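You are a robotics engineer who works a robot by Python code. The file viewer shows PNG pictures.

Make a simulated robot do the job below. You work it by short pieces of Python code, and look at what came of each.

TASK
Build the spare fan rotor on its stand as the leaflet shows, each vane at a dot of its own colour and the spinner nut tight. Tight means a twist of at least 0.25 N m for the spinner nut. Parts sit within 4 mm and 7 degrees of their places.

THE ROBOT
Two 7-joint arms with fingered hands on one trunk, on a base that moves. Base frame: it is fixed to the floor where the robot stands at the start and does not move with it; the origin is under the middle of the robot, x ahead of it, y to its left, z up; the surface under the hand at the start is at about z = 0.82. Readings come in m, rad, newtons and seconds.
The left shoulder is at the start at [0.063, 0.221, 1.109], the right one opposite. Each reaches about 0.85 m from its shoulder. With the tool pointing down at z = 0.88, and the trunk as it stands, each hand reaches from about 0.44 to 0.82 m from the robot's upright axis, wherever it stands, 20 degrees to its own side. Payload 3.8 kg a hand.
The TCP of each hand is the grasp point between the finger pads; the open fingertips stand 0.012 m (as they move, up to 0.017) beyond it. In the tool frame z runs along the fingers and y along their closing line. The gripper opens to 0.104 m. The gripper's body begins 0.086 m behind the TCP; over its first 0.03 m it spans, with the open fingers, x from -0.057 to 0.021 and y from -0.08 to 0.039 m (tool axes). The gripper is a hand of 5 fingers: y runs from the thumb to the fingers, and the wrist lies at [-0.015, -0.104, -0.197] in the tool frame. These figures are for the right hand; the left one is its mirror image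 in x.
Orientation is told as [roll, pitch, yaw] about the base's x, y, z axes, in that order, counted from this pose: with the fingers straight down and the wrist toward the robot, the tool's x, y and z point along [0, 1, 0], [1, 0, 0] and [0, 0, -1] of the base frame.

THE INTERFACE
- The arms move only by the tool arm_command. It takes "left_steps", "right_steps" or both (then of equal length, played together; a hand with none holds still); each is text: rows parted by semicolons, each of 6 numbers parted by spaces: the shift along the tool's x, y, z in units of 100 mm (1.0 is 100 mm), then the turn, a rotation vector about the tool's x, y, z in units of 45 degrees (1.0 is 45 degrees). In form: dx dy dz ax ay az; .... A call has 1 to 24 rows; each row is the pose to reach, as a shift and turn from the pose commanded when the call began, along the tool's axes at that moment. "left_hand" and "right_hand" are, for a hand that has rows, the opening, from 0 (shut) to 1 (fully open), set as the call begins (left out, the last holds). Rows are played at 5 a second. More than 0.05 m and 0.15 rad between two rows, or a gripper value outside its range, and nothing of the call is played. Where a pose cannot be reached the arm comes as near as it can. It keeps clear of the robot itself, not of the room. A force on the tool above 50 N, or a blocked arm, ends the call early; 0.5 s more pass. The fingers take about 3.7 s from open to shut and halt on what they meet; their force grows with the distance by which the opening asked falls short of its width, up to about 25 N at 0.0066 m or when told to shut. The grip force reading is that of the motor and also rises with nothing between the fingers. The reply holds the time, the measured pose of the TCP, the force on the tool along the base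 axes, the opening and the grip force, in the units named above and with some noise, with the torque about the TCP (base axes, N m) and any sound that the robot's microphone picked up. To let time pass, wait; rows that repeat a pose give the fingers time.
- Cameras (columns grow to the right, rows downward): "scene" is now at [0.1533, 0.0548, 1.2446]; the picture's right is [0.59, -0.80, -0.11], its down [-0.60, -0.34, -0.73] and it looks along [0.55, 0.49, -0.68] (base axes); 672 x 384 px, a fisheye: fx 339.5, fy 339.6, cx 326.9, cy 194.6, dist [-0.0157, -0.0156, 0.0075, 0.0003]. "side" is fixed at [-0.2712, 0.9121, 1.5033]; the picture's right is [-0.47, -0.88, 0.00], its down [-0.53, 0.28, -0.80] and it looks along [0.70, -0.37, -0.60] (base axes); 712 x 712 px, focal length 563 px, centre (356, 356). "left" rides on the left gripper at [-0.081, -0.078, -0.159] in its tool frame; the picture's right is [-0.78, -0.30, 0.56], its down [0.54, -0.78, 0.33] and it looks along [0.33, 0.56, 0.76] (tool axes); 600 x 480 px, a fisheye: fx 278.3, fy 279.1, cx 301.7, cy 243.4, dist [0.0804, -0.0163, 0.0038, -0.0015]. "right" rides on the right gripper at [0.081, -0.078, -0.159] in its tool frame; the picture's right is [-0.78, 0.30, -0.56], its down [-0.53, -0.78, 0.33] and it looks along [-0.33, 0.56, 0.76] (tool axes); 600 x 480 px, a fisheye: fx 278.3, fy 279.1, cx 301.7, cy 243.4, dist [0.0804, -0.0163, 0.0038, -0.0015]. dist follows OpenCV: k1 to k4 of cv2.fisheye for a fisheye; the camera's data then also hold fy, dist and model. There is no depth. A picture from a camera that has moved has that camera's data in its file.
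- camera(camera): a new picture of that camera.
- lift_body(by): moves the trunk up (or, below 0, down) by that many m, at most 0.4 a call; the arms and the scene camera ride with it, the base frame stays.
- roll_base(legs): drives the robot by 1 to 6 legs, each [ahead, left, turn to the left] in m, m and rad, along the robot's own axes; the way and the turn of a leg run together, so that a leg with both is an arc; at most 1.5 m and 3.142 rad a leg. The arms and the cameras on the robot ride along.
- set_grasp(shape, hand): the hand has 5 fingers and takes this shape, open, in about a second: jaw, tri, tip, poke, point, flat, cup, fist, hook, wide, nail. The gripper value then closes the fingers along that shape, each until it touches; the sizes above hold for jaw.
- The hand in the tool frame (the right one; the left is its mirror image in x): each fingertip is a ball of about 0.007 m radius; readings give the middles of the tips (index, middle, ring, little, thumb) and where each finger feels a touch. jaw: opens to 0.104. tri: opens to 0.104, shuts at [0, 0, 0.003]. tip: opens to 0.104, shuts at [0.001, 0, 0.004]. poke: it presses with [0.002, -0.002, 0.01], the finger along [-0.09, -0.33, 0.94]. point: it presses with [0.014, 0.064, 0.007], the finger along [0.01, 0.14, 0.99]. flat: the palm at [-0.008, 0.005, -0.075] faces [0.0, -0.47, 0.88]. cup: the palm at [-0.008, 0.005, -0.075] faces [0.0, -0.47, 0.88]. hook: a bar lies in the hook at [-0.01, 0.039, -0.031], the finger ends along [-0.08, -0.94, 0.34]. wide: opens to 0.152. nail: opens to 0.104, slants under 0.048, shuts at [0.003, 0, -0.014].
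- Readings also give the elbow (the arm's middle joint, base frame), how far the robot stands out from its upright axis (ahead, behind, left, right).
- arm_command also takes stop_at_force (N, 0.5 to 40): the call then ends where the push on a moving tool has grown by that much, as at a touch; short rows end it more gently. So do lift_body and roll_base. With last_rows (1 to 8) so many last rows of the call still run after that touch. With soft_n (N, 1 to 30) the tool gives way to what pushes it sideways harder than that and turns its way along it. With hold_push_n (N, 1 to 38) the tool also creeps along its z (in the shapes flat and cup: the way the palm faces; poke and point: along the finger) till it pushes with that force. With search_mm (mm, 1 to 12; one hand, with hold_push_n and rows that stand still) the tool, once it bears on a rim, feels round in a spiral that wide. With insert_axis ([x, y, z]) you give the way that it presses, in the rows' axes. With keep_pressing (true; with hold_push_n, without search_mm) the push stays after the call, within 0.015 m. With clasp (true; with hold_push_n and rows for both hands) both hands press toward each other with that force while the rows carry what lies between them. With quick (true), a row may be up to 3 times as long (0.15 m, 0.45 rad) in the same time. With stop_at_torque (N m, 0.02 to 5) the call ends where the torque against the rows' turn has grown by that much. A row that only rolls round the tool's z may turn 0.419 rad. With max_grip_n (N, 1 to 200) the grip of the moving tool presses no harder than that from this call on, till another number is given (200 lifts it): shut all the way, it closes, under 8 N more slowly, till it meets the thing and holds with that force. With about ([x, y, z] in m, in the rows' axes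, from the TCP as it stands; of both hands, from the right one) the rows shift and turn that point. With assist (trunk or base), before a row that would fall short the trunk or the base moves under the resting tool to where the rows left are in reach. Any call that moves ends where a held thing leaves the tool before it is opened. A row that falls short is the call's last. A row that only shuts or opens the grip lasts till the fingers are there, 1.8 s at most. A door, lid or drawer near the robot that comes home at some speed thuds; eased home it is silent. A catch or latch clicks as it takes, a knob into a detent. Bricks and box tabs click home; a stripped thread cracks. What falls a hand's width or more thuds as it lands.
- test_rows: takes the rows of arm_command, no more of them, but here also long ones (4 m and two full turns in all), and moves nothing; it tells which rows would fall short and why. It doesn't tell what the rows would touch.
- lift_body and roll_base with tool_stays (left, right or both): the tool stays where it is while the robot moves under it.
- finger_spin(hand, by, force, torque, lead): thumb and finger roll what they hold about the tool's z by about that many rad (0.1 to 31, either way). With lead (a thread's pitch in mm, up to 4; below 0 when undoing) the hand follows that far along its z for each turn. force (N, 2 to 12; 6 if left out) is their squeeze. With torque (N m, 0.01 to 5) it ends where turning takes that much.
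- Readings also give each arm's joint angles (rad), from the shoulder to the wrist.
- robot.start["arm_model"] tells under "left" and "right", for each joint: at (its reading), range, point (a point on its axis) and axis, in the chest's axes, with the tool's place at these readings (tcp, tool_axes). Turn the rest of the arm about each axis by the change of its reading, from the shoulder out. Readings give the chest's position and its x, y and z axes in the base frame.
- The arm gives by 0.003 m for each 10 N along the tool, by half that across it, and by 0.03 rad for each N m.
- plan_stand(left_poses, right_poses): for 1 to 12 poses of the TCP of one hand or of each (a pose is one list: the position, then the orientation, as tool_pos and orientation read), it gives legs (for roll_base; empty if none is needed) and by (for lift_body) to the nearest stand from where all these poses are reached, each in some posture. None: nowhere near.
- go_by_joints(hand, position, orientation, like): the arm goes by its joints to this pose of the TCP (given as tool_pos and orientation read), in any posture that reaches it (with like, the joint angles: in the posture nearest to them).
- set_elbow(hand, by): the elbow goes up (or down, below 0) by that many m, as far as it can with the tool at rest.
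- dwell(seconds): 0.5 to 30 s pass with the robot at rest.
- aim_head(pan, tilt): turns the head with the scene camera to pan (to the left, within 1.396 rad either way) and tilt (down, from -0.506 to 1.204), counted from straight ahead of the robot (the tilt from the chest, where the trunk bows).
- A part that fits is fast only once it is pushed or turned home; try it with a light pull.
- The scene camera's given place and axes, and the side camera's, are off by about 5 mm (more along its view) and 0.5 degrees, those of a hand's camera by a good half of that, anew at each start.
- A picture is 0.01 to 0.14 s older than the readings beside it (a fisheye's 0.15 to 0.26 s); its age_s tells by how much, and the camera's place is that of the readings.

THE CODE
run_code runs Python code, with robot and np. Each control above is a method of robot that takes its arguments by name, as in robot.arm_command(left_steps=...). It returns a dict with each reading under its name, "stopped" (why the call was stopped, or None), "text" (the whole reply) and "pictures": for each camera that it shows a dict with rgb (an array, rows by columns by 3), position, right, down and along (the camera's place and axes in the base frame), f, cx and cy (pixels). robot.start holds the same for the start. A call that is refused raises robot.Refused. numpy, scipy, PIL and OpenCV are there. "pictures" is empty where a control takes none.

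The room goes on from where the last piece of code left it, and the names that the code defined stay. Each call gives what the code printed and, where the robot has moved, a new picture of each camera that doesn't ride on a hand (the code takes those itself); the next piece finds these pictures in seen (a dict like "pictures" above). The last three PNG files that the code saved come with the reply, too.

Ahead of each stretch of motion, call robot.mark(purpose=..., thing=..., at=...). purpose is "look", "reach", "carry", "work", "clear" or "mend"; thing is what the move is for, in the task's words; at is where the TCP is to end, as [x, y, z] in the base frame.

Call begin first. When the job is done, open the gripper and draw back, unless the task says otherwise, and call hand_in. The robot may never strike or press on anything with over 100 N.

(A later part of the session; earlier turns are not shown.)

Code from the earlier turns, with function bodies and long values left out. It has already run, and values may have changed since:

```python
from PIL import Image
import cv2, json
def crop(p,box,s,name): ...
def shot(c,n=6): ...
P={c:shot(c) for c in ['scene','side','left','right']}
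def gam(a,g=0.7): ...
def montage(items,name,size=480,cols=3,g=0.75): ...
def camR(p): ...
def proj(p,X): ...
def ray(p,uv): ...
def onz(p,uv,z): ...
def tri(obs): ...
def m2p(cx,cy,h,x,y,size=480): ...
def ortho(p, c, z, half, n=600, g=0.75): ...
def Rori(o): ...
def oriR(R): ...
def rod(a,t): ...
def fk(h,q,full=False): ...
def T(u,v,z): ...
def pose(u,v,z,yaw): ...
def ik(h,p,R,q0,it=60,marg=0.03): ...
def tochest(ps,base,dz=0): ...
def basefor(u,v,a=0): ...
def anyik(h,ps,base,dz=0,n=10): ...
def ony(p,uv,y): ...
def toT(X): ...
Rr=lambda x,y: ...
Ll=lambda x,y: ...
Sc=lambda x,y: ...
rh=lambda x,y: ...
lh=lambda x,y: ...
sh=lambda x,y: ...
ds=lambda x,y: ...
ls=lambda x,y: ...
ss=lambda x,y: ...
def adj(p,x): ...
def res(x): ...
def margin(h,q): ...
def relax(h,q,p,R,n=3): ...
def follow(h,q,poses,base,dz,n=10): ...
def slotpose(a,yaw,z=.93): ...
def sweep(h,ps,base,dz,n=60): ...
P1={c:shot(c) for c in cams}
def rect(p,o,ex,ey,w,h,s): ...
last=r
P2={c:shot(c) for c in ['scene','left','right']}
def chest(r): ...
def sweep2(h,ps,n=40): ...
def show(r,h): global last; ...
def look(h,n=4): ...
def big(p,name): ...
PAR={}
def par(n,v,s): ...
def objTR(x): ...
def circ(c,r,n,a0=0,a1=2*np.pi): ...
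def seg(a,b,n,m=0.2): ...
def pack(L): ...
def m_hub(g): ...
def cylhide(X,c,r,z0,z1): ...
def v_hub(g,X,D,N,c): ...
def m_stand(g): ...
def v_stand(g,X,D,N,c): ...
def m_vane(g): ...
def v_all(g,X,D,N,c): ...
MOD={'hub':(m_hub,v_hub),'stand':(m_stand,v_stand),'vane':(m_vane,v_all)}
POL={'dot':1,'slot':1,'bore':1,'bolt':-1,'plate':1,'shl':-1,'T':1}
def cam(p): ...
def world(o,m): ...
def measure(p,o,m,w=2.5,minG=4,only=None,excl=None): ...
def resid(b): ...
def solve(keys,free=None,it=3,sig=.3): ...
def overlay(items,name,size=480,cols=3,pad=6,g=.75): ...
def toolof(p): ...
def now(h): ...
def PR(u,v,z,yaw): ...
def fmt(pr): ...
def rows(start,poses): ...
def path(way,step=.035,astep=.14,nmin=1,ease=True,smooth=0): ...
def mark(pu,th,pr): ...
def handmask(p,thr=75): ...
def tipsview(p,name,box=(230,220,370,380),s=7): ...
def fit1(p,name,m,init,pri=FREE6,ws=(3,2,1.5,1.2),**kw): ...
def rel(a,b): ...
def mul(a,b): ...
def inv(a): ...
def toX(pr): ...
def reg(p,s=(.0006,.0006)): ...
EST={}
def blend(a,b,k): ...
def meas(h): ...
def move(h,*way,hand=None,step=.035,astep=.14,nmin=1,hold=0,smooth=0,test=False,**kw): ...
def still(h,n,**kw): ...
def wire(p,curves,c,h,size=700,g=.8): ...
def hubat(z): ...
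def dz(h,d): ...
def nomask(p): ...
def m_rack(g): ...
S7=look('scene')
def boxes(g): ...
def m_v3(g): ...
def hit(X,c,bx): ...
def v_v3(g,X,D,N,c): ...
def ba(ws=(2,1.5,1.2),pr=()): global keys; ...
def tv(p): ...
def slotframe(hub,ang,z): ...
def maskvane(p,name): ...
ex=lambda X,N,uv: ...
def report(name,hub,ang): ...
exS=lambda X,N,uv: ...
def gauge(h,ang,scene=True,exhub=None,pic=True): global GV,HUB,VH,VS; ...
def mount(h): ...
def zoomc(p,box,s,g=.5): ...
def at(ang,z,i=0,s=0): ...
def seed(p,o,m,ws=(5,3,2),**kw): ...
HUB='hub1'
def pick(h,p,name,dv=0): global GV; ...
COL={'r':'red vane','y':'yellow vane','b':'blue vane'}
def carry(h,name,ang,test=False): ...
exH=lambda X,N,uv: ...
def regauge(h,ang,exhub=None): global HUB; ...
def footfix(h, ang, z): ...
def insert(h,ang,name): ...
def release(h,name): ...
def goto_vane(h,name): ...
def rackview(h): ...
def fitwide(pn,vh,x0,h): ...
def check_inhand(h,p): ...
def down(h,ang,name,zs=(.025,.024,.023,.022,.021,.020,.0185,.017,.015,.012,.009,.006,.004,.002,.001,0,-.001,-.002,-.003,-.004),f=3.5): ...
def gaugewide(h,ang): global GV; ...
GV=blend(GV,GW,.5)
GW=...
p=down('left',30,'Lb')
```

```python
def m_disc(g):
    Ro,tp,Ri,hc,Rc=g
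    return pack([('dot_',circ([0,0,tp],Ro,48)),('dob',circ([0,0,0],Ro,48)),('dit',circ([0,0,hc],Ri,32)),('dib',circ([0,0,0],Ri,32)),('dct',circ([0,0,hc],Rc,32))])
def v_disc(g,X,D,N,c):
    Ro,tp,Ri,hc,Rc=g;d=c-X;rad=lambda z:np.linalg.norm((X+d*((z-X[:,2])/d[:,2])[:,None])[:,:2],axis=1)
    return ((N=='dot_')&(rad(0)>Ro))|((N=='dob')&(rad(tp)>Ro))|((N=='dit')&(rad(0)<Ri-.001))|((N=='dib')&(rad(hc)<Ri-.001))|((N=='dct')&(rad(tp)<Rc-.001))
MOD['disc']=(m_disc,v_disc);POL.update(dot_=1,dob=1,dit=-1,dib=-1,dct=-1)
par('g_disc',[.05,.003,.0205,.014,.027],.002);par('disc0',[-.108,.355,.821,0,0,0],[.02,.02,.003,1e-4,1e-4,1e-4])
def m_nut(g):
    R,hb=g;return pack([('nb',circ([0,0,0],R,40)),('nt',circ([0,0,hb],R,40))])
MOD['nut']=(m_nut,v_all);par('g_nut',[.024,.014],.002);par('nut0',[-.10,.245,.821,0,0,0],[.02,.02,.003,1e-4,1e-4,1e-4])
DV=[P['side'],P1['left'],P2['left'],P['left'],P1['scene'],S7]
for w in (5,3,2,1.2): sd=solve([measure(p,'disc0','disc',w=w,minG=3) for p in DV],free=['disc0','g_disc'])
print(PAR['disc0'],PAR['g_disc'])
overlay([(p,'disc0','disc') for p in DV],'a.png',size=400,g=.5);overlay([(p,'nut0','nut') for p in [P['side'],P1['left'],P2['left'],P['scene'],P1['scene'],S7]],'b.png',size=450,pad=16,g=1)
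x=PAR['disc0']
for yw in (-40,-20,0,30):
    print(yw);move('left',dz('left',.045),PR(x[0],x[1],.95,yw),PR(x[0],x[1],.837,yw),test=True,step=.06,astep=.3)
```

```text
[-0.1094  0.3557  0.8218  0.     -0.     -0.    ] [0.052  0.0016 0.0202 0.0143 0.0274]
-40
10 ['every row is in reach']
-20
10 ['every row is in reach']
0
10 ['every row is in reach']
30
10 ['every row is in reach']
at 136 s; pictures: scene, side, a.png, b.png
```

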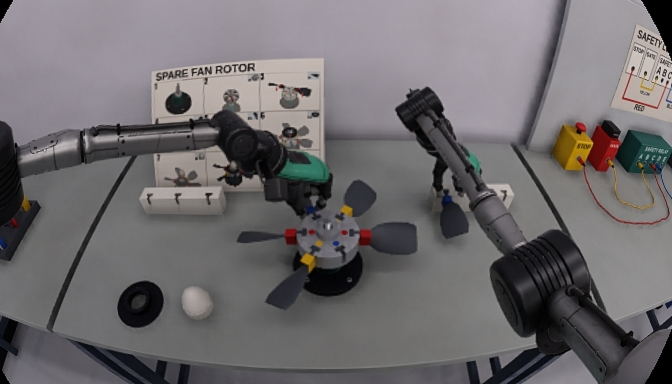

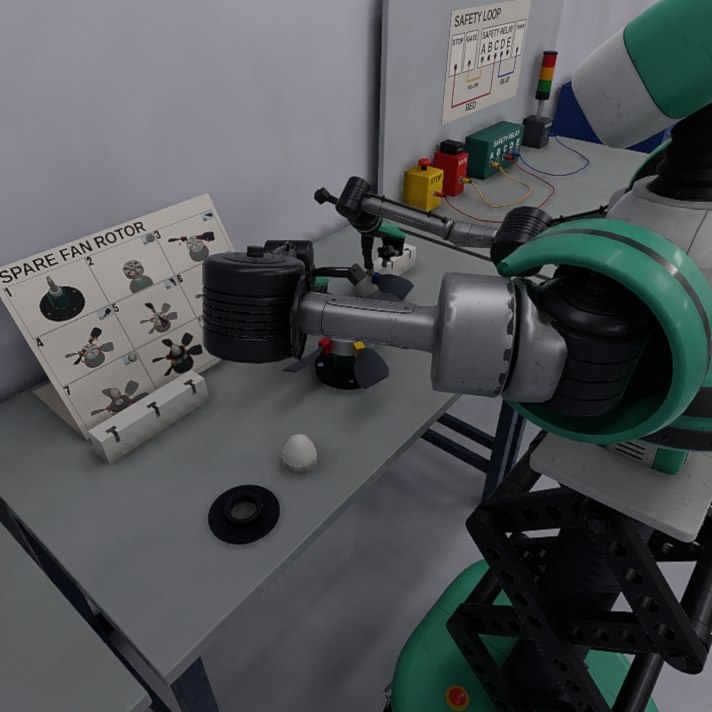

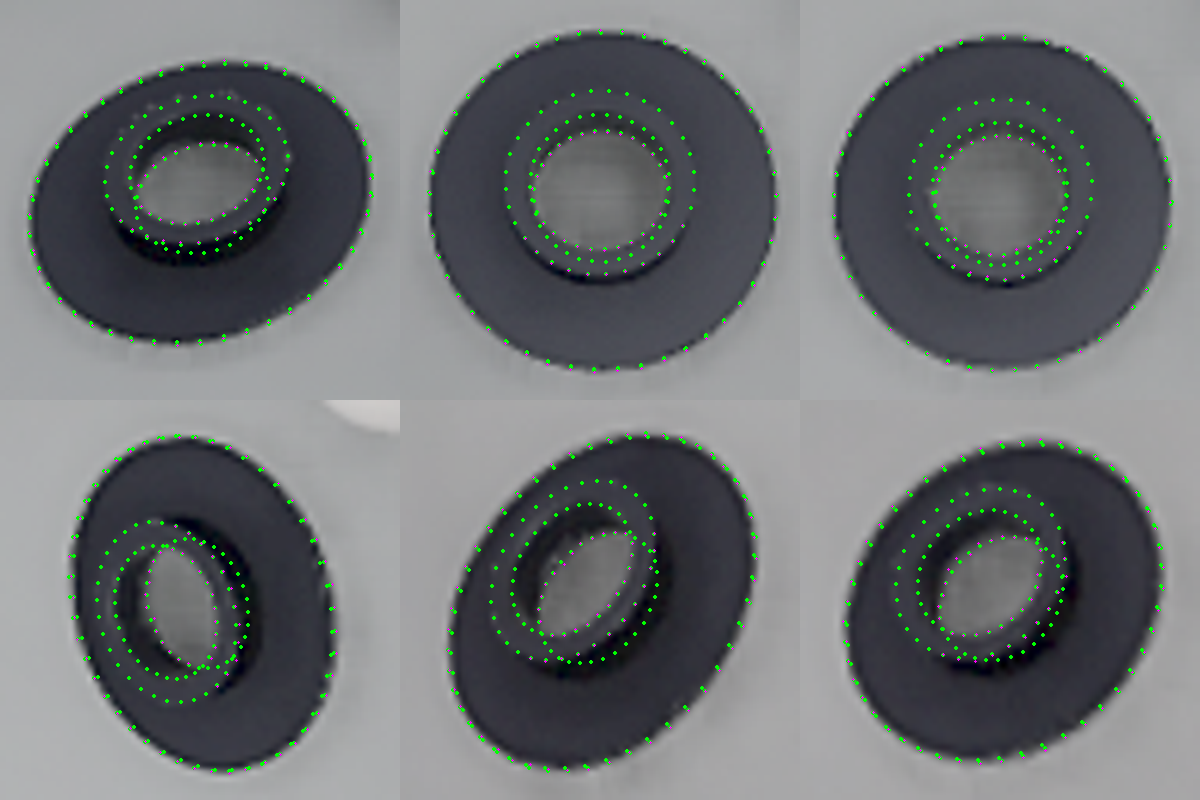

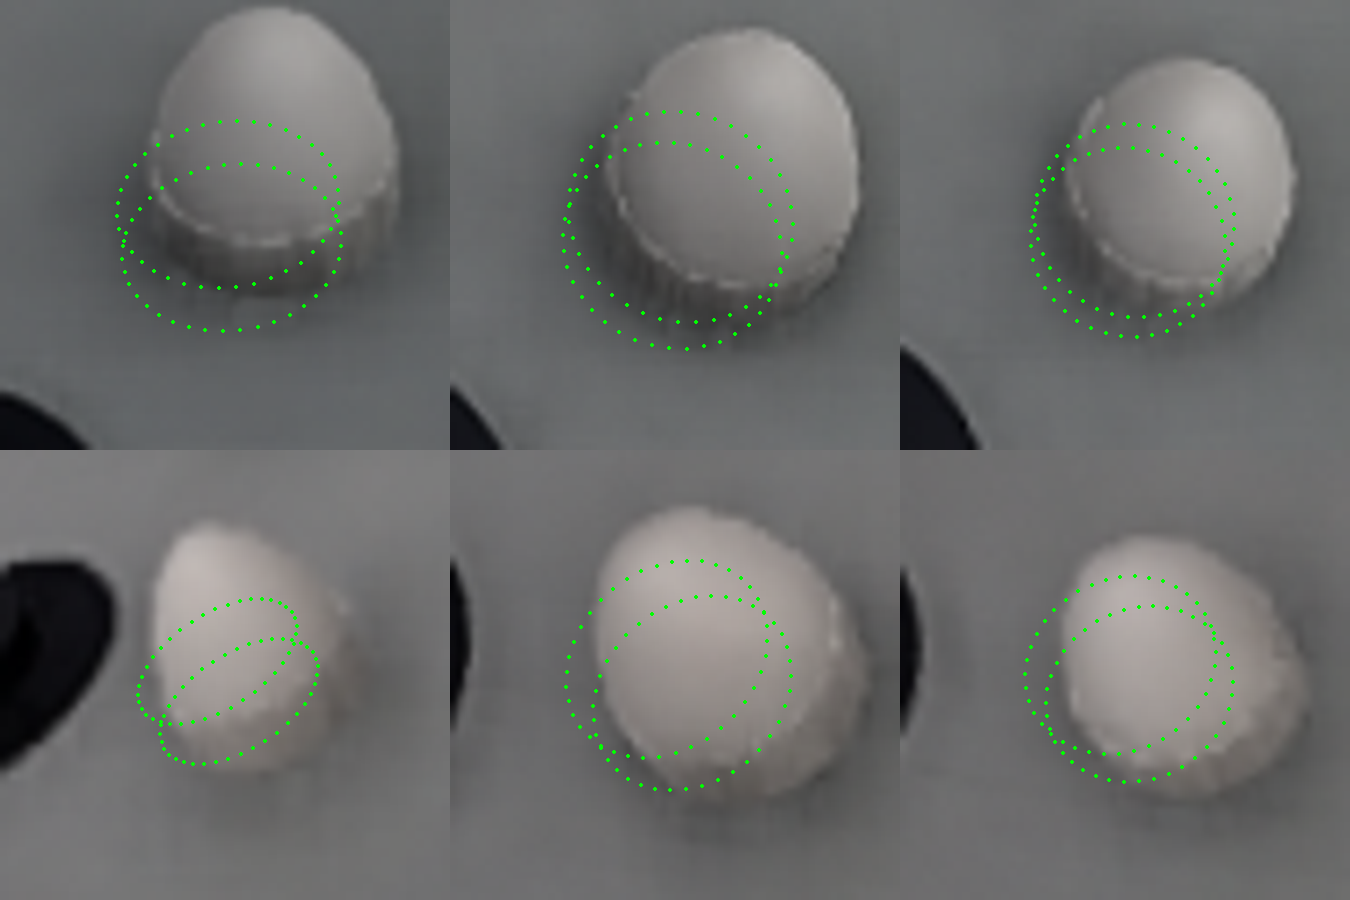

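```python
release('left','Lb')
x=PAR['disc0'];g=PR(x[0],x[1],.875,-20);mark('reach','retaining disc',g)
r=move('left',dz('left',.045),PR(x[0]+.02,x[1]-.03,.95,-24),g,smooth=1);print(r['left_joint angles'])
r=robot.set_grasp(shape='tri',hand='left');show(r,'left')
EST['right']=blend(EST['right'],meas('right'),.3);p=rackview('right')
pick('right',p,'Rb3')
def carry(h,name,ang):
    hov=at(ang,.033);mark('carry',COL[name[1]],at(ang,0))
    r=move(h,dz(h,.028),step=.006,stop_at_force=6);assert not r['stopped']
    mid=blend(EST[h],hov,.2);mid[0][2]=.968;mid2=blend(EST[h],hov,.92);mid2[0][2]=.968
    st=EST[h];t=robot.test_rows(**{h+'_steps':rows(st,path([st,mid,mid2,hov],step=.028,smooth=1))})['text']
    if not t.startswith('every row'): return print(t)
    r=move(h,mid,mid2,hov,step=.028,smooth=1,hold=2);print(r[h+'_joint angles']);return True
if carry('right','Rb3',210): GW=gaugewide('right',210)
```

```text
t 137.5 stopped: None | T [0.0563 0.0313 0.9096] rp [0.054, -0.014] yaw -60.03 F [-0.2, 0.8, 0.0] M [0.02, -0.04, 0.0] open 0.0346 grip 0.0
   > left_mean force: [0.31, 0.32, 1.28]
   > right_mean force: [-0.04, 0.11, -0.01]
   > left joints allow a turn about the tool's z of: [1.396, 0.0]
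   meas [0.0555 0.0314 0.9102] rpy [  3.01  -0.82 -59.97]  est [0.0555 0.0314 0.9102] rpy [  3.01  -0.82 -59.97]
t 141.0 stopped: None | T [-0.1107  0.3549  0.874 ] rp [-0.005, -0.007] yaw -19.98 F [-0.2, 0.0, -0.2] M [-0.01, -0.02, 0.0] open 0.035 grip 0.0
   > left joints allow a turn about the tool's z of: [3.316, -2.443]
   meas [-0.1103  0.3555  0.8738] rpy [ -0.38  -0.28 -19.81]  est [-0.1097  0.3556  0.8746] rpy [ -0.13  -0.1  -19.93]
[1.761, 1.777, -2.15, 2.159, 1.175, -0.553, 0.169]
t 141.9 stopped: None | T [-0.1108  0.3549  0.8743] rp [-0.004, -0.005] yaw -20.04 F [0.1, 0.4, -0.3] M [0.03, 0.0, -0.04] open 0.0929 grip 0.0
[ 0.1304 -0.2544  0.892 ] rpy [ -0.06  -0.25 -88.97] [ 0.0002 -0.      0.0003 -0.0002  0.      0.    ]
t 146.1 stopped: None | T [ 0.131  -0.2522  0.868 ] rp [-0.001, 0.006] yaw -89.02 F [0.5, 0.1, 0.3] M [0.01, 0.02, -0.01] open 0.0342 grip 0.0
   > right joints allow a turn about the tool's z of: [0.175, -2.967]
   meas [ 0.1315 -0.2533  0.868 ] rpy [ -0.03   0.3  -88.86]  est [ 0.131  -0.2535  0.8682] rpy [ -0.01   0.1  -88.85]
t 148.8 stopped: None | T [ 0.1307 -0.2524  0.8682] rp [-0.001, 0.006] yaw -89.02 F [-0.7, 0.1, -0.6] M [0.02, 0.0, -0.02] open 0.0122 grip 24.8
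   > left_mean force: [0.22, 0.06, 0.02]
   > right_mean force: [-0.21, -0.06, 0.14]
   > right_touch: [[0.0009, 0.0078, 0.0034], -, -, -, [-0.0004, -0.0085, 0.0022]]
   > right joints allow a turn about the tool's z of: [0.175, -2.967]
   meas [ 0.1312 -0.2534  0.8682] rpy [ -0.04   0.28 -88.9 ]  est [ 0.1311 -0.2535  0.8682] rpy [ -0.02   0.17 -88.87]
[ 0.0002  0.0001 -0.0056]
t 151.4 stopped: None | T [ 0.1312 -0.2515  0.8969] rp [0.001, 0.006] yaw -88.91 F [0.9, 0.1, 0.0] M [0.01, 0.0, -0.02] open 0.0121 grip 24.8
   > right_touch: [[0.001, 0.0082, 0.0033], -, -, -, [0.0001, -0.0082, 0.0019]]
   > right joints allow a turn about the tool's z of: [0.175, -2.967]
   meas [ 0.1314 -0.2525  0.8969] rpy [ -0.09   0.33 -89.  ]  est [ 0.1312 -0.2531  0.8965] rpy [ -0.04   0.22 -88.92]
t 157.7 stopped: None | T [-0.0556 -0.0312  0.9474] rp [-0.032, -0.003] yaw -60.32 F [-0.6, 0.9, -1.6] M [0.02, -0.02, -0.02] open 0.0121 grip 25.2
   > left_mean force: [-0.38, -0.03, -0.13]
   > right_mean force: [0.15, 0.05, -0.87]
   > right_touch: [[0.0011, 0.0082, 0.003], -, -, -, [0.0011, -0.0081, 0.0016]]
   > right joints allow a turn about the tool's z of: [0.698, -1.92]
   meas [-0.0552 -0.031   0.9474] rpy [ -2.    -0.18 -60.34]  est [-0.0546 -0.0314  0.948 ] rpy [ -2.02   0.04 -60.38]
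[1.881, 0.157, -2.005, 1.735, 1.424, -1.714, 2.574]
hub [ 0.     -0.0008  0.921 ] 89.66 view [-0.0006  0.0003  0.0003]
root foot vs slot (in, side, up) mm [ 0.96  0.23 10.43] deg [-0.6  -1.34 -0.76]
in-hand change [ 0.38 -0.32  0.2 ] [-0.26 -1.3  -0.77]
32.4 [ 0.42 -0.44  0.29] [ 1.34 -1.66 -0.72]
31.8 [ 0.5  -0.1   0.53] [-0.43 -1.95 -0.49]
31.7 [ 0.39 -0.57  0.3 ] [ 2.39 -1.99 -0.6 ]
31.3 [ 0.5  -0.16  0.48] [-0.26 -1.8  -0.6 ]
root foot vs slot (in, side, up) mm [ 1.13  0.74 10.66] deg [ 1.   -1.7  -0.71]
at 167 s; pictures: scene, side, a.png
```

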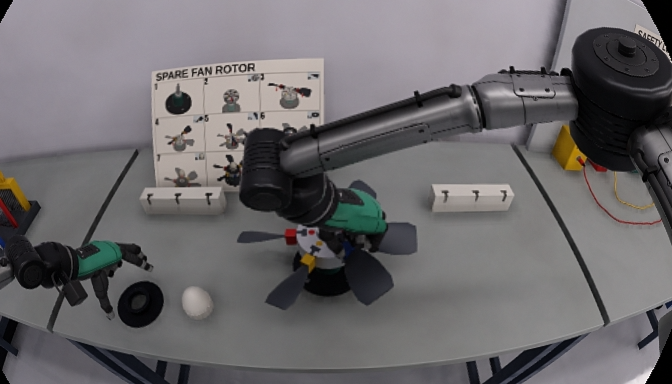

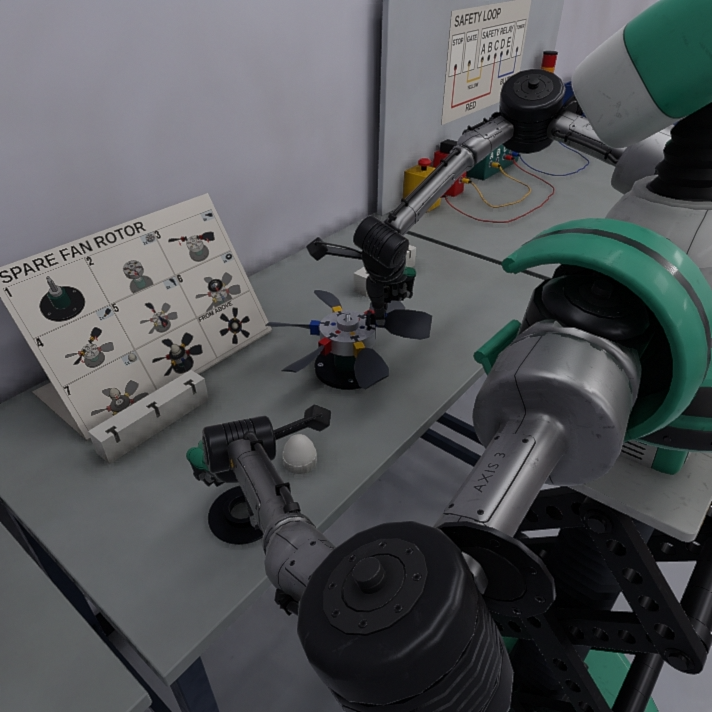

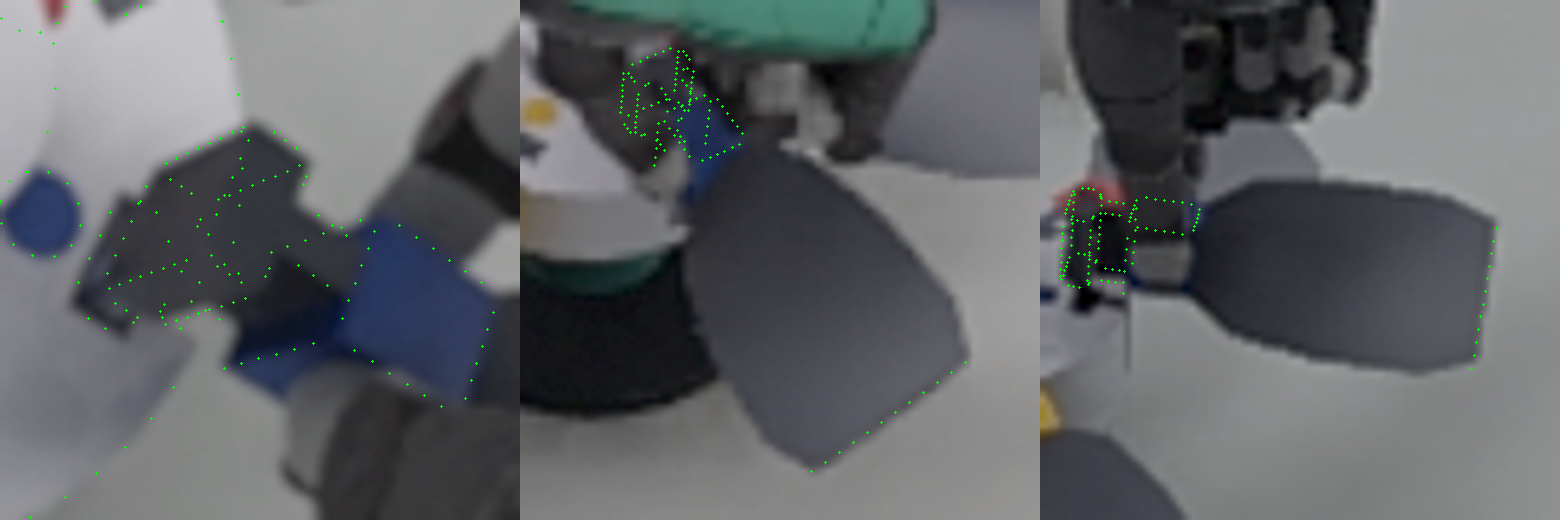

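```python
print(last['left_fingertips'],last['left_opening'],last['left_finger_force'],last['left_force'],toT(last['left_tool_pos']),last['left_joint angles'],last.get('left_touch'))
a=robot.camera(camera='left')['pictures']['left'];s1=robot.camera(camera='scene')['pictures']['scene']
b=robot.camera(camera='left')['pictures']['left'];s2=robot.camera(camera='scene')['pictures']['scene']
df=lambda a,b:np.clip(np.abs(a['rgb'].astype(int)-b['rgb'])*6,0,255).astype(np.uint8)
Image.fromarray(np.hstack([gam(b['rgb']),df(a,b)])).save('a.png');Image.fromarray(np.hstack([s2['rgb'],df(s1,s2)])).save('b.png')
```

```text
[[-0.0091, 0.0586, 0.0032], [0.0098, 0.0589, 0.0047], [0.0253, -0.0073, -0.0564], [0.0375, -0.0092, -0.0623], [0.0, -0.0589, 0.002]] 0.0961 0.0 [-0.1, -0.9, 0.2] [-0.1109  0.3549  0.8744] [1.763, 1.778, -2.15, 2.161, 1.173, -0.557, 0.169] None
at 171 s; pictures: a.png, b.png
```

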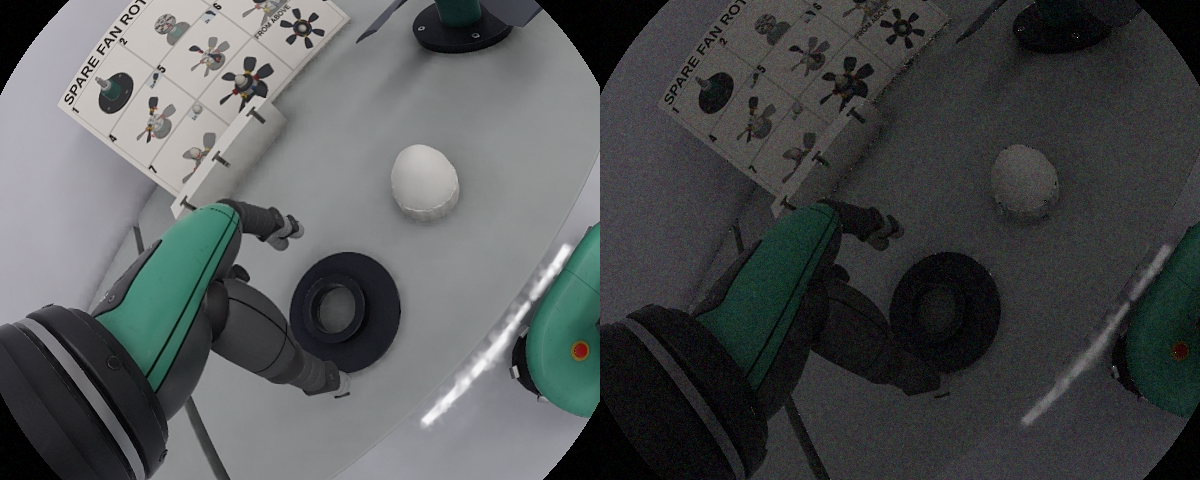

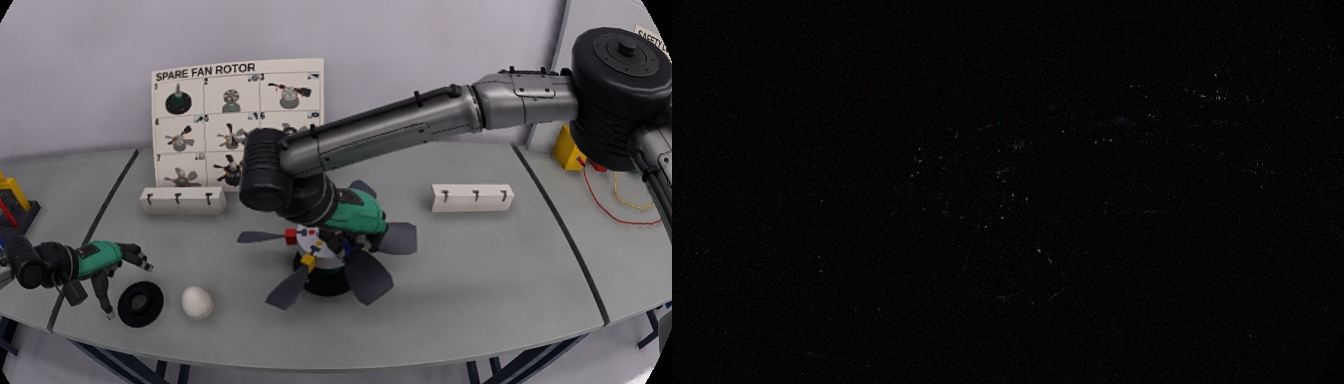

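```python
st=EST['right'];tg=at(210,.0255);ps=path([st,tg],nmin=3)+[tg]*2
r=robot.arm_command(right_steps=rows(st,ps),left_steps='; '.join(['0 0 0 0 0 0']*len(ps)),left_hand=.72);show(r,'right');EST['right']=blend(tg,meas('right'),.35)
p=regauge('right',210);pn=check_inhand('right',p);report('chk',HUB,210)
overlay([(pn,'tmp','v3'),(pn,'chk','v3')],'b.png',size=600,pad=12,g=.55)
```

```text
t 173.8 stopped: None | T [-0.0549 -0.0325  0.9407] rp [-0.055, 0.01] yaw -59.52 F [-0.3, -1.1, -0.4] M [0.03, 0.01, 0.03] open 0.012 grip 25.4
   > left_mean force: [0.22, 0.05, 0.03]
   > right_mean force: [0.51, 0.14, -0.21]
   > right_touch: [[0.001, 0.008, 0.0032], -, -, -, [-0.0003, -0.0079, 0.0013]]
   > left joints allow a turn about the tool's z of: [3.316, -2.443]
   > right joints allow a turn about the tool's z of: [0.698, -1.92]
root foot vs slot (in, side, up) mm [ 0.09 -0.12  3.7 ] deg [ 0.07 -0.24  0.04]
in-hand [-0.41  0.09  0.17] [0.13 0.42 0.26]
root foot vs slot (in, side, up) mm [-0.48  0.13  3.71] deg [0.2  0.17 0.3 ]
at 174 s; pictures: scene, side, b.png
```

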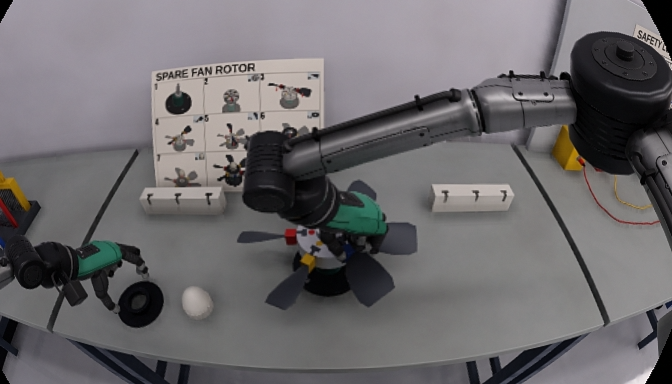

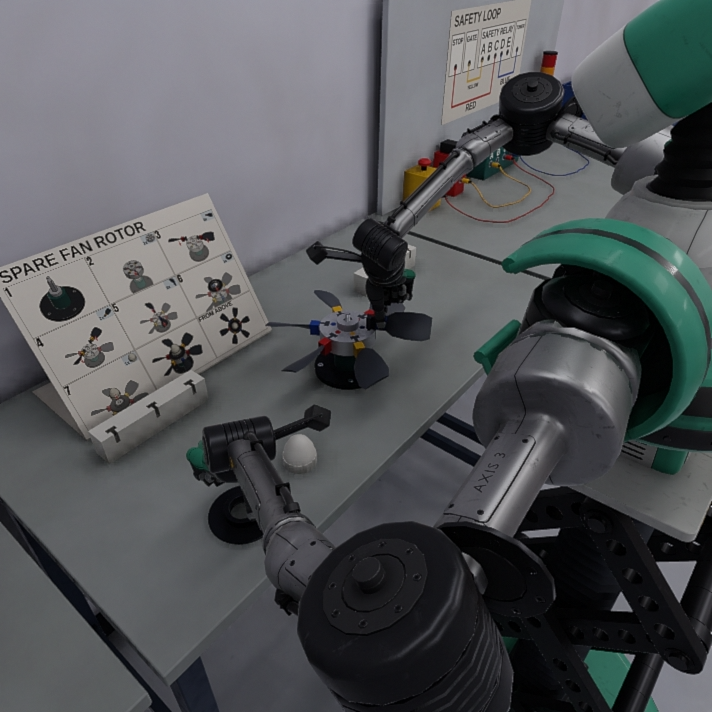

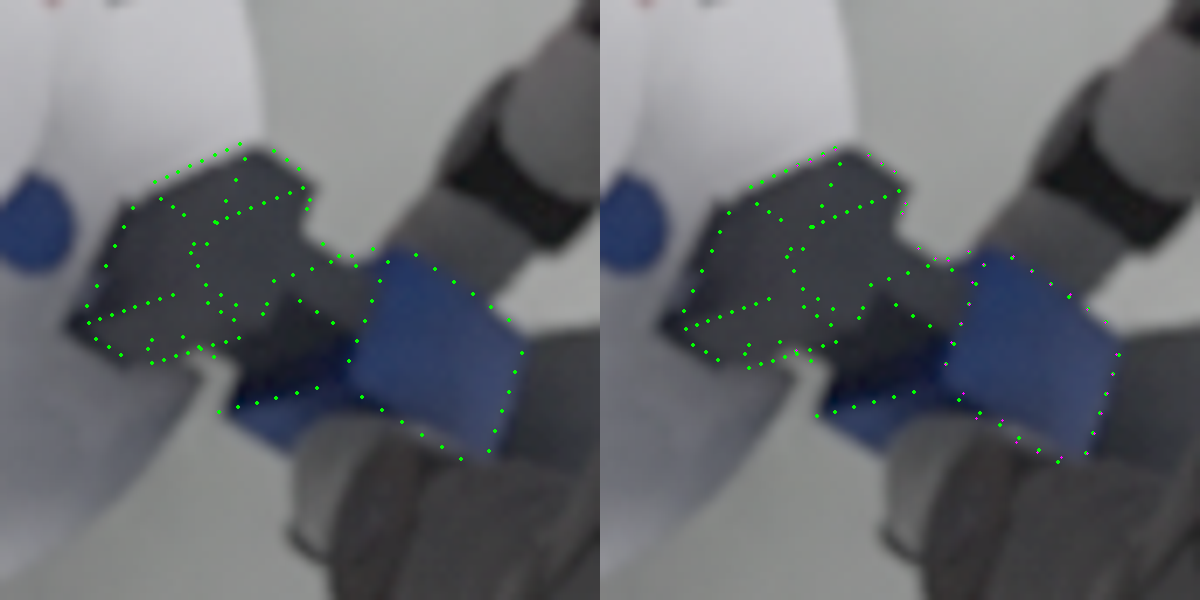

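```python
GV=blend(GV,rel(EST['right'],objTR(PAR['chk'])),.7)
p=down('right',210,'Rb')
```

```text
t 178.5 stopped: stopped in row 20 (right hand): the force on the tool changed by as much as was asked; the commanded pose now lies on the row's line, as far along as the tool got | T [-0.055  -0.0318  0.913 ] rp [-0.051, 0.01] yaw -59.63 F [0.1, 0.3, 1.3] M [0.0, -0.04, 0.02] open 0.012 grip 24.4
   > right_touch: [[0.001, 0.0081, 0.0033], -, -, -, [0.0003, -0.0073, 0.0013]]
   > right joints allow a turn about the tool's z of: [0.698, -1.92]
   > stopped in row 20 (right hand): the force on the tool changed by as much as was asked; the commanded pose now lies on the row's line, as far along as the tool got
root foot vs slot (in, side, up) mm [ -0.31  -0.26 -23.56] deg [0.12 0.02 0.17]
at 179 s; pictures: scene, side, b.png
```

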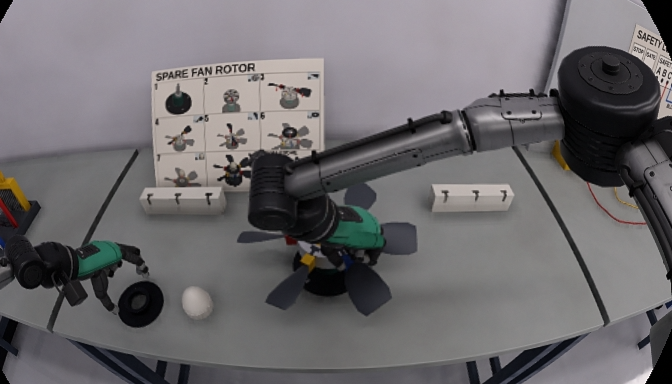

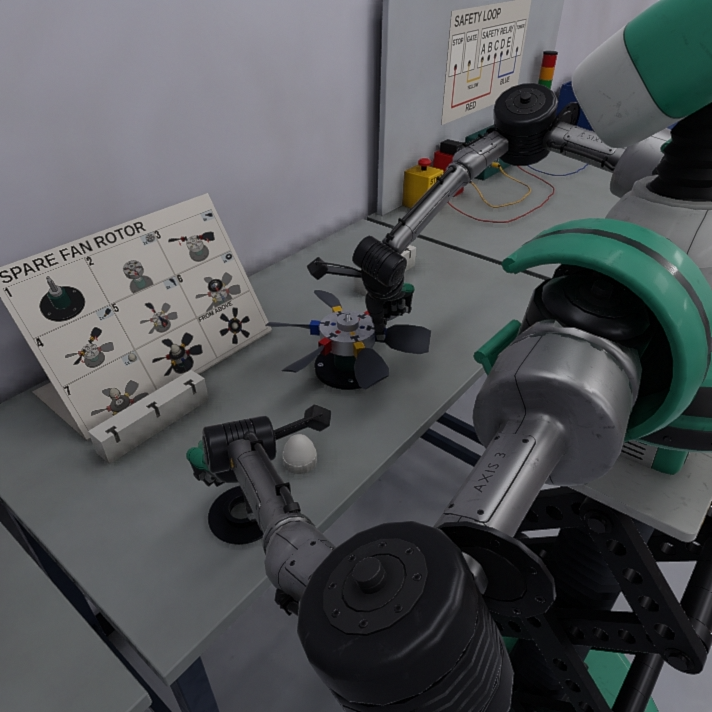

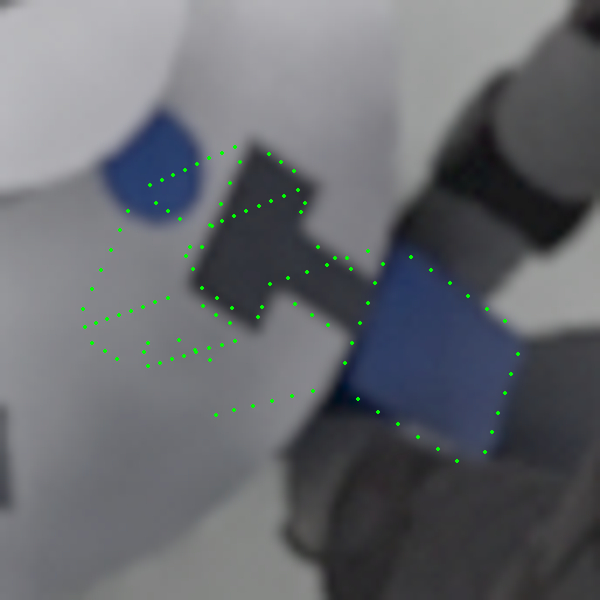

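```python
release('right','Rb')
g=PR(-.02,-.30,.92,45);mark('clear','blue vane',g)
way=[dz('right',.05),PR(-.03,-.22,.965,15),g]
t=robot.test_rows(right_steps=rows(EST['right'],path([EST['right']]+way,smooth=1)))['text'];assert t.startswith('every'),t
r=move('right',*way,smooth=1,hold=1);print(r['right_joint angles'],r['left_opening'],r['left_fingertips'])
K0=look('right');big(K0,'c.png')
D1=look('left');reg(D1);D1['tips']=np.array(last['left_fingertips'])
def polymask(p,polys,tips=True):
    m=np.zeros(p['rgb'].shape[:2],np.uint8)
    for pl in polys: cv2.fillPoly(m,[np.array(pl,np.int32)],1)
    p['mask']=m;return p
polymask(D1,[[(230,270),(295,320),(320,350),(355,365),(355,405),(230,400)]])
for w in (4,2,1.2): solve([measure(p,'disc0','disc',w=w,minG=3) for p in DV+[D1]],free=['disc0','g_disc',D1['id']])
print(PAR['disc0'],PAR['g_disc'],PAR[D1['id']],fmt(tv(D1)),fmt(EST['left']))
par('g_nut',[.027,.018],.002);par('nut0',[-.095,.232,.8215,0,0,0],[.02,.02,.001,1e-4,1e-4,1e-4])
overlay([(D1,'disc0','disc'),(D1,'nut0','nut')],'b.png',size=700,pad=20,g=.6)
```

```text
t 180.0 stopped: None | T [-0.055  -0.0321  0.9145] rp [-0.054, 0.01] yaw -59.57 F [-0.6, -0.9, 0.9] M [0.0, -0.01, -0.02] open 0.0319 grip 0.0
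   > left_mean force: [0.06, 0.11, 0.11]
   > right_mean force: [0.0, 0.07, 0.7]
   > right joints allow a turn about the tool's z of: [0.698, -1.92]
   meas [-0.0547 -0.0322  0.9142] rpy [ -3.15   0.38 -59.59]  est [-0.0546 -0.0321  0.9137] rpy [ -3.09   0.43 -59.52]
t 183.9 stopped: None | T [-0.021  -0.2994  0.9194] rp [0.002, 0.006] yaw 45.22 F [-0.1, -0.7, -0.4] M [-0.02, 0.02, 0.0] open 0.0319 grip 0.1
   > right joints allow a turn about the tool's z of: [2.967, -2.793]
   meas [-0.0208 -0.2999  0.9193] rpy [ 0.32  0.3  45.22]  est [-0.0203 -0.3     0.9198] rpy [ 0.11  0.11 45.08]
[1.916, 1.361, -2.157, 1.854, 1.843, -0.653, -0.494] 0.074 [[-0.0095, 0.0447, 0.0044], [0.0087, 0.0451, 0.0041], [0.0253, -0.0073, -0.0564], [0.0375, -0.0092, -0.0623], [0.0, -0.0453, 0.0031]]
[-0.1094  0.3557  0.8217  0.     -0.     -0.    ] [0.052  0.0017 0.0202 0.0145 0.0277] [ 0.0003 -0.0014  0.0005  0.0003  0.0001 -0.0001] [-0.1092  0.3549  0.8739] rpy [ -0.33  -0.25 -19.81] [-0.1097  0.3556  0.8746] rpy [ -0.13  -0.1  -19.93]
at 184 s; pictures: scene, side, c.png, b.png
```

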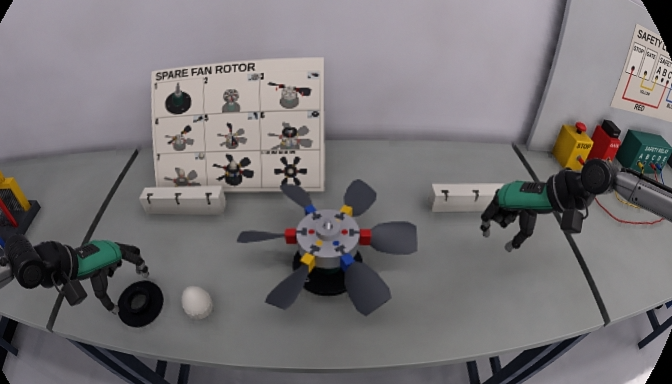

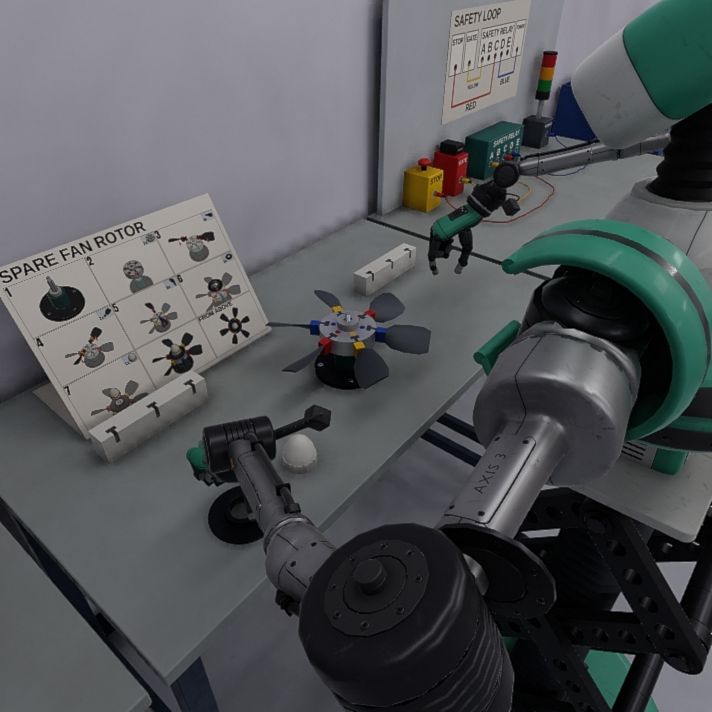

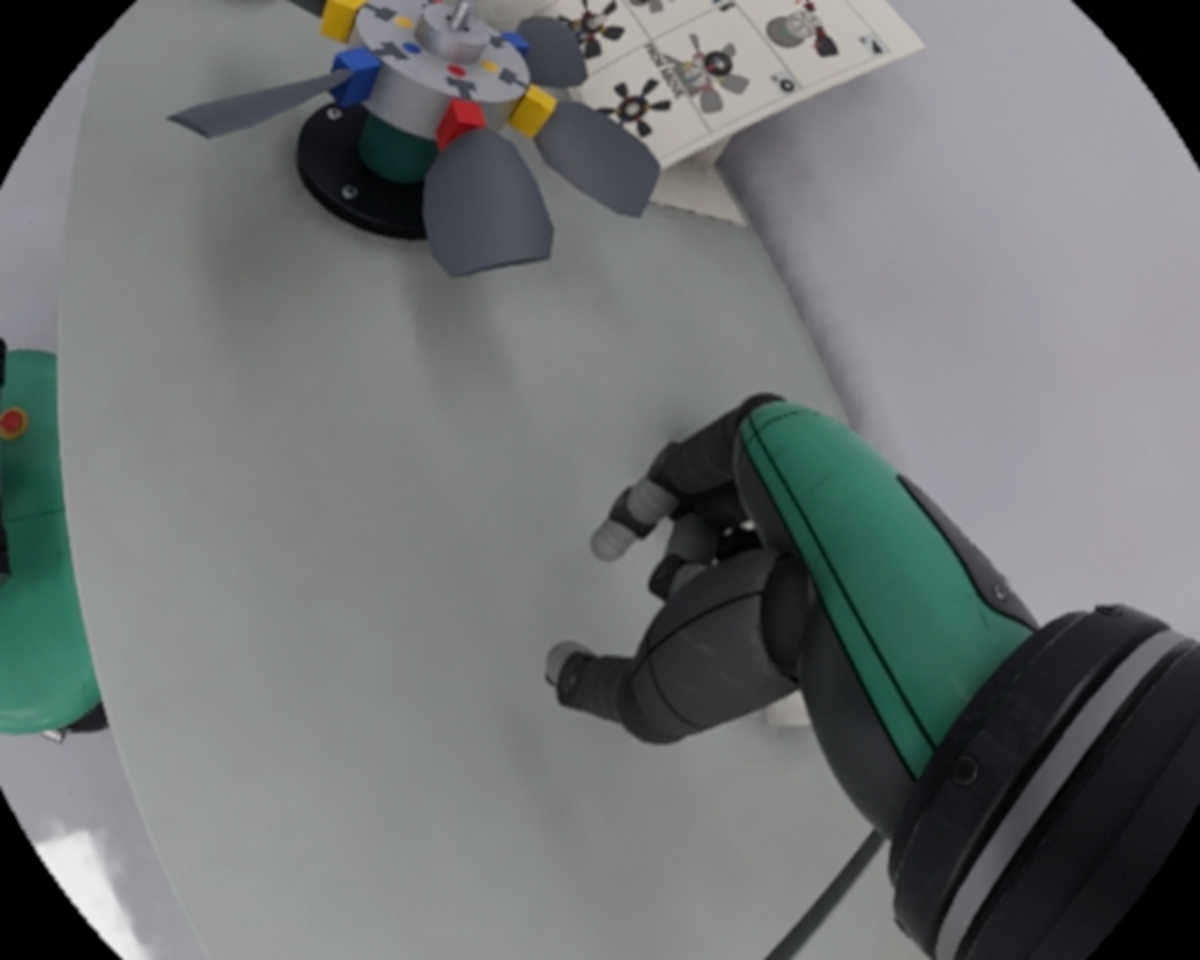

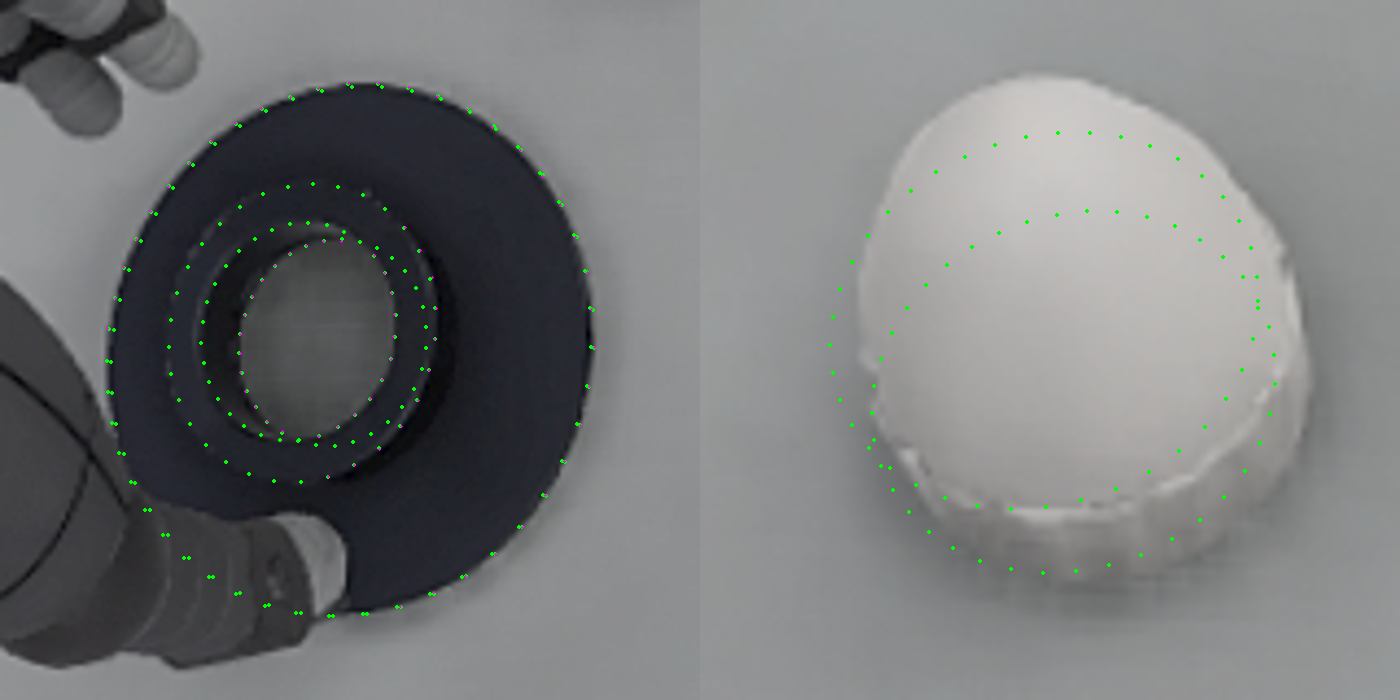

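```python
EST['left']=blend(tv(D1),EST['left'],.3);x=PAR['disc0'];g=PR(x[0],x[1],.8352,-20);mark('reach','retaining disc',g)
r=move('left',g,step=.008,stop_at_force=4)
r=still('left',1,hand=0,max_grip_n=15)
GD=rel(EST['left'],objTR(PAR['disc0']));print(GD[0])
hx=PAR[HUB];g=PR(hx[0],hx[1],.970,-10);mark('carry','retaining disc',PR(hx[0],hx[1],.935,-10))
way=[PR(x[0],x[1],.90,-20),PR(-.075,.24,.98,-15),g]
t=robot.test_rows(left_steps=rows(EST['left'],path([EST['left']]+way+[PR(hx[0],hx[1],.93,-10)],smooth=1)))['text'];assert t.startswith('every'),t
r=move('left',*way,step=.03,smooth=1,hold=2);print(r['left_joint angles'])
D2=reg(look('left'));big(D2,'a.png');par('disc1',toX(mul(toolof(D2),GD)),[.002,.002,.001,.05,.05,1e-4])
overlay([(D2,'disc1','disc'),(D2,HUB,'hub')],'b.png',size=700,pad=20,g=.6)
```

```text
t 186.1 stopped: None | T [-0.1099  0.3563  0.8353] rp [0.004, -0.004] yaw -20.1 F [0.5, -0.3, 1.4] M [0.02, 0.01, 0.03] open 0.0739 grip 0.0
   > left_touch: [-, [0.0115, 0.045, 0.012], -, -, -]
   > left joints allow a turn about the tool's z of: [0.0, 0.0]
   meas [-0.1097  0.356   0.8363] rpy [  0.16  -0.19 -19.91]  est [-0.1095  0.3558  0.8356] rpy [  0.06  -0.06 -19.97]
t 188.5 stopped: None | T [-0.1098  0.3561  0.8354] rp [0.004, -0.001] yaw -19.81 F [-0.6, 0.2, 4.3] M [-0.03, 0.06, 0.06] open 0.0467 grip 15.3
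   > left_mean force: [0.32, -0.04, 1.5]
   > left_touch: [[-0.008, 0.0264, 0.0055], [0.0081, 0.027, 0.004], -, -, [0.0, -0.0285, 0.0035]]
   > right_mean force: [-0.05, -0.05, 0.08]
   > left joints allow a turn about the tool's z of: [0.0, 0.0]
   meas [-0.1096  0.3558  0.8364] rpy [  0.15  -0.13 -19.85]  est [-0.1095  0.3558  0.8359] rpy [  0.09  -0.09 -19.93]
[-0.      0.0002  0.0141]
t 192.5 stopped: None | T [-0.001  -0.0004  0.9713] rp [-0.003, -0.001] yaw -10.53 F [-0.2, 0.9, -0.3] M [-0.02, -0.03, -0.01] open 0.046 grip 14.8
   > left_mean force: [0.35, -0.34, -0.98]
   > left_touch: [[-0.0081, 0.027, 0.0043], [0.0082, 0.0274, 0.0041], -, -, [-0.0001, -0.0274, 0.0025]]
   > right_mean force: [0.05, 0.18, 0.73]
   > left joints allow a turn about the tool's z of: [3.491, -2.269]
   meas [-0.0013 -0.0004  0.9705] rpy [ -0.28   0.04 -10.35]  est [-0.0004 -0.0007  0.9702] rpy [ -0.1    0.01 -10.12]
[1.735, 0.532, -1.808, 1.923, 0.93, -1.183, 1.398]
at 193 s; pictures: scene, side, a.png, b.png
```

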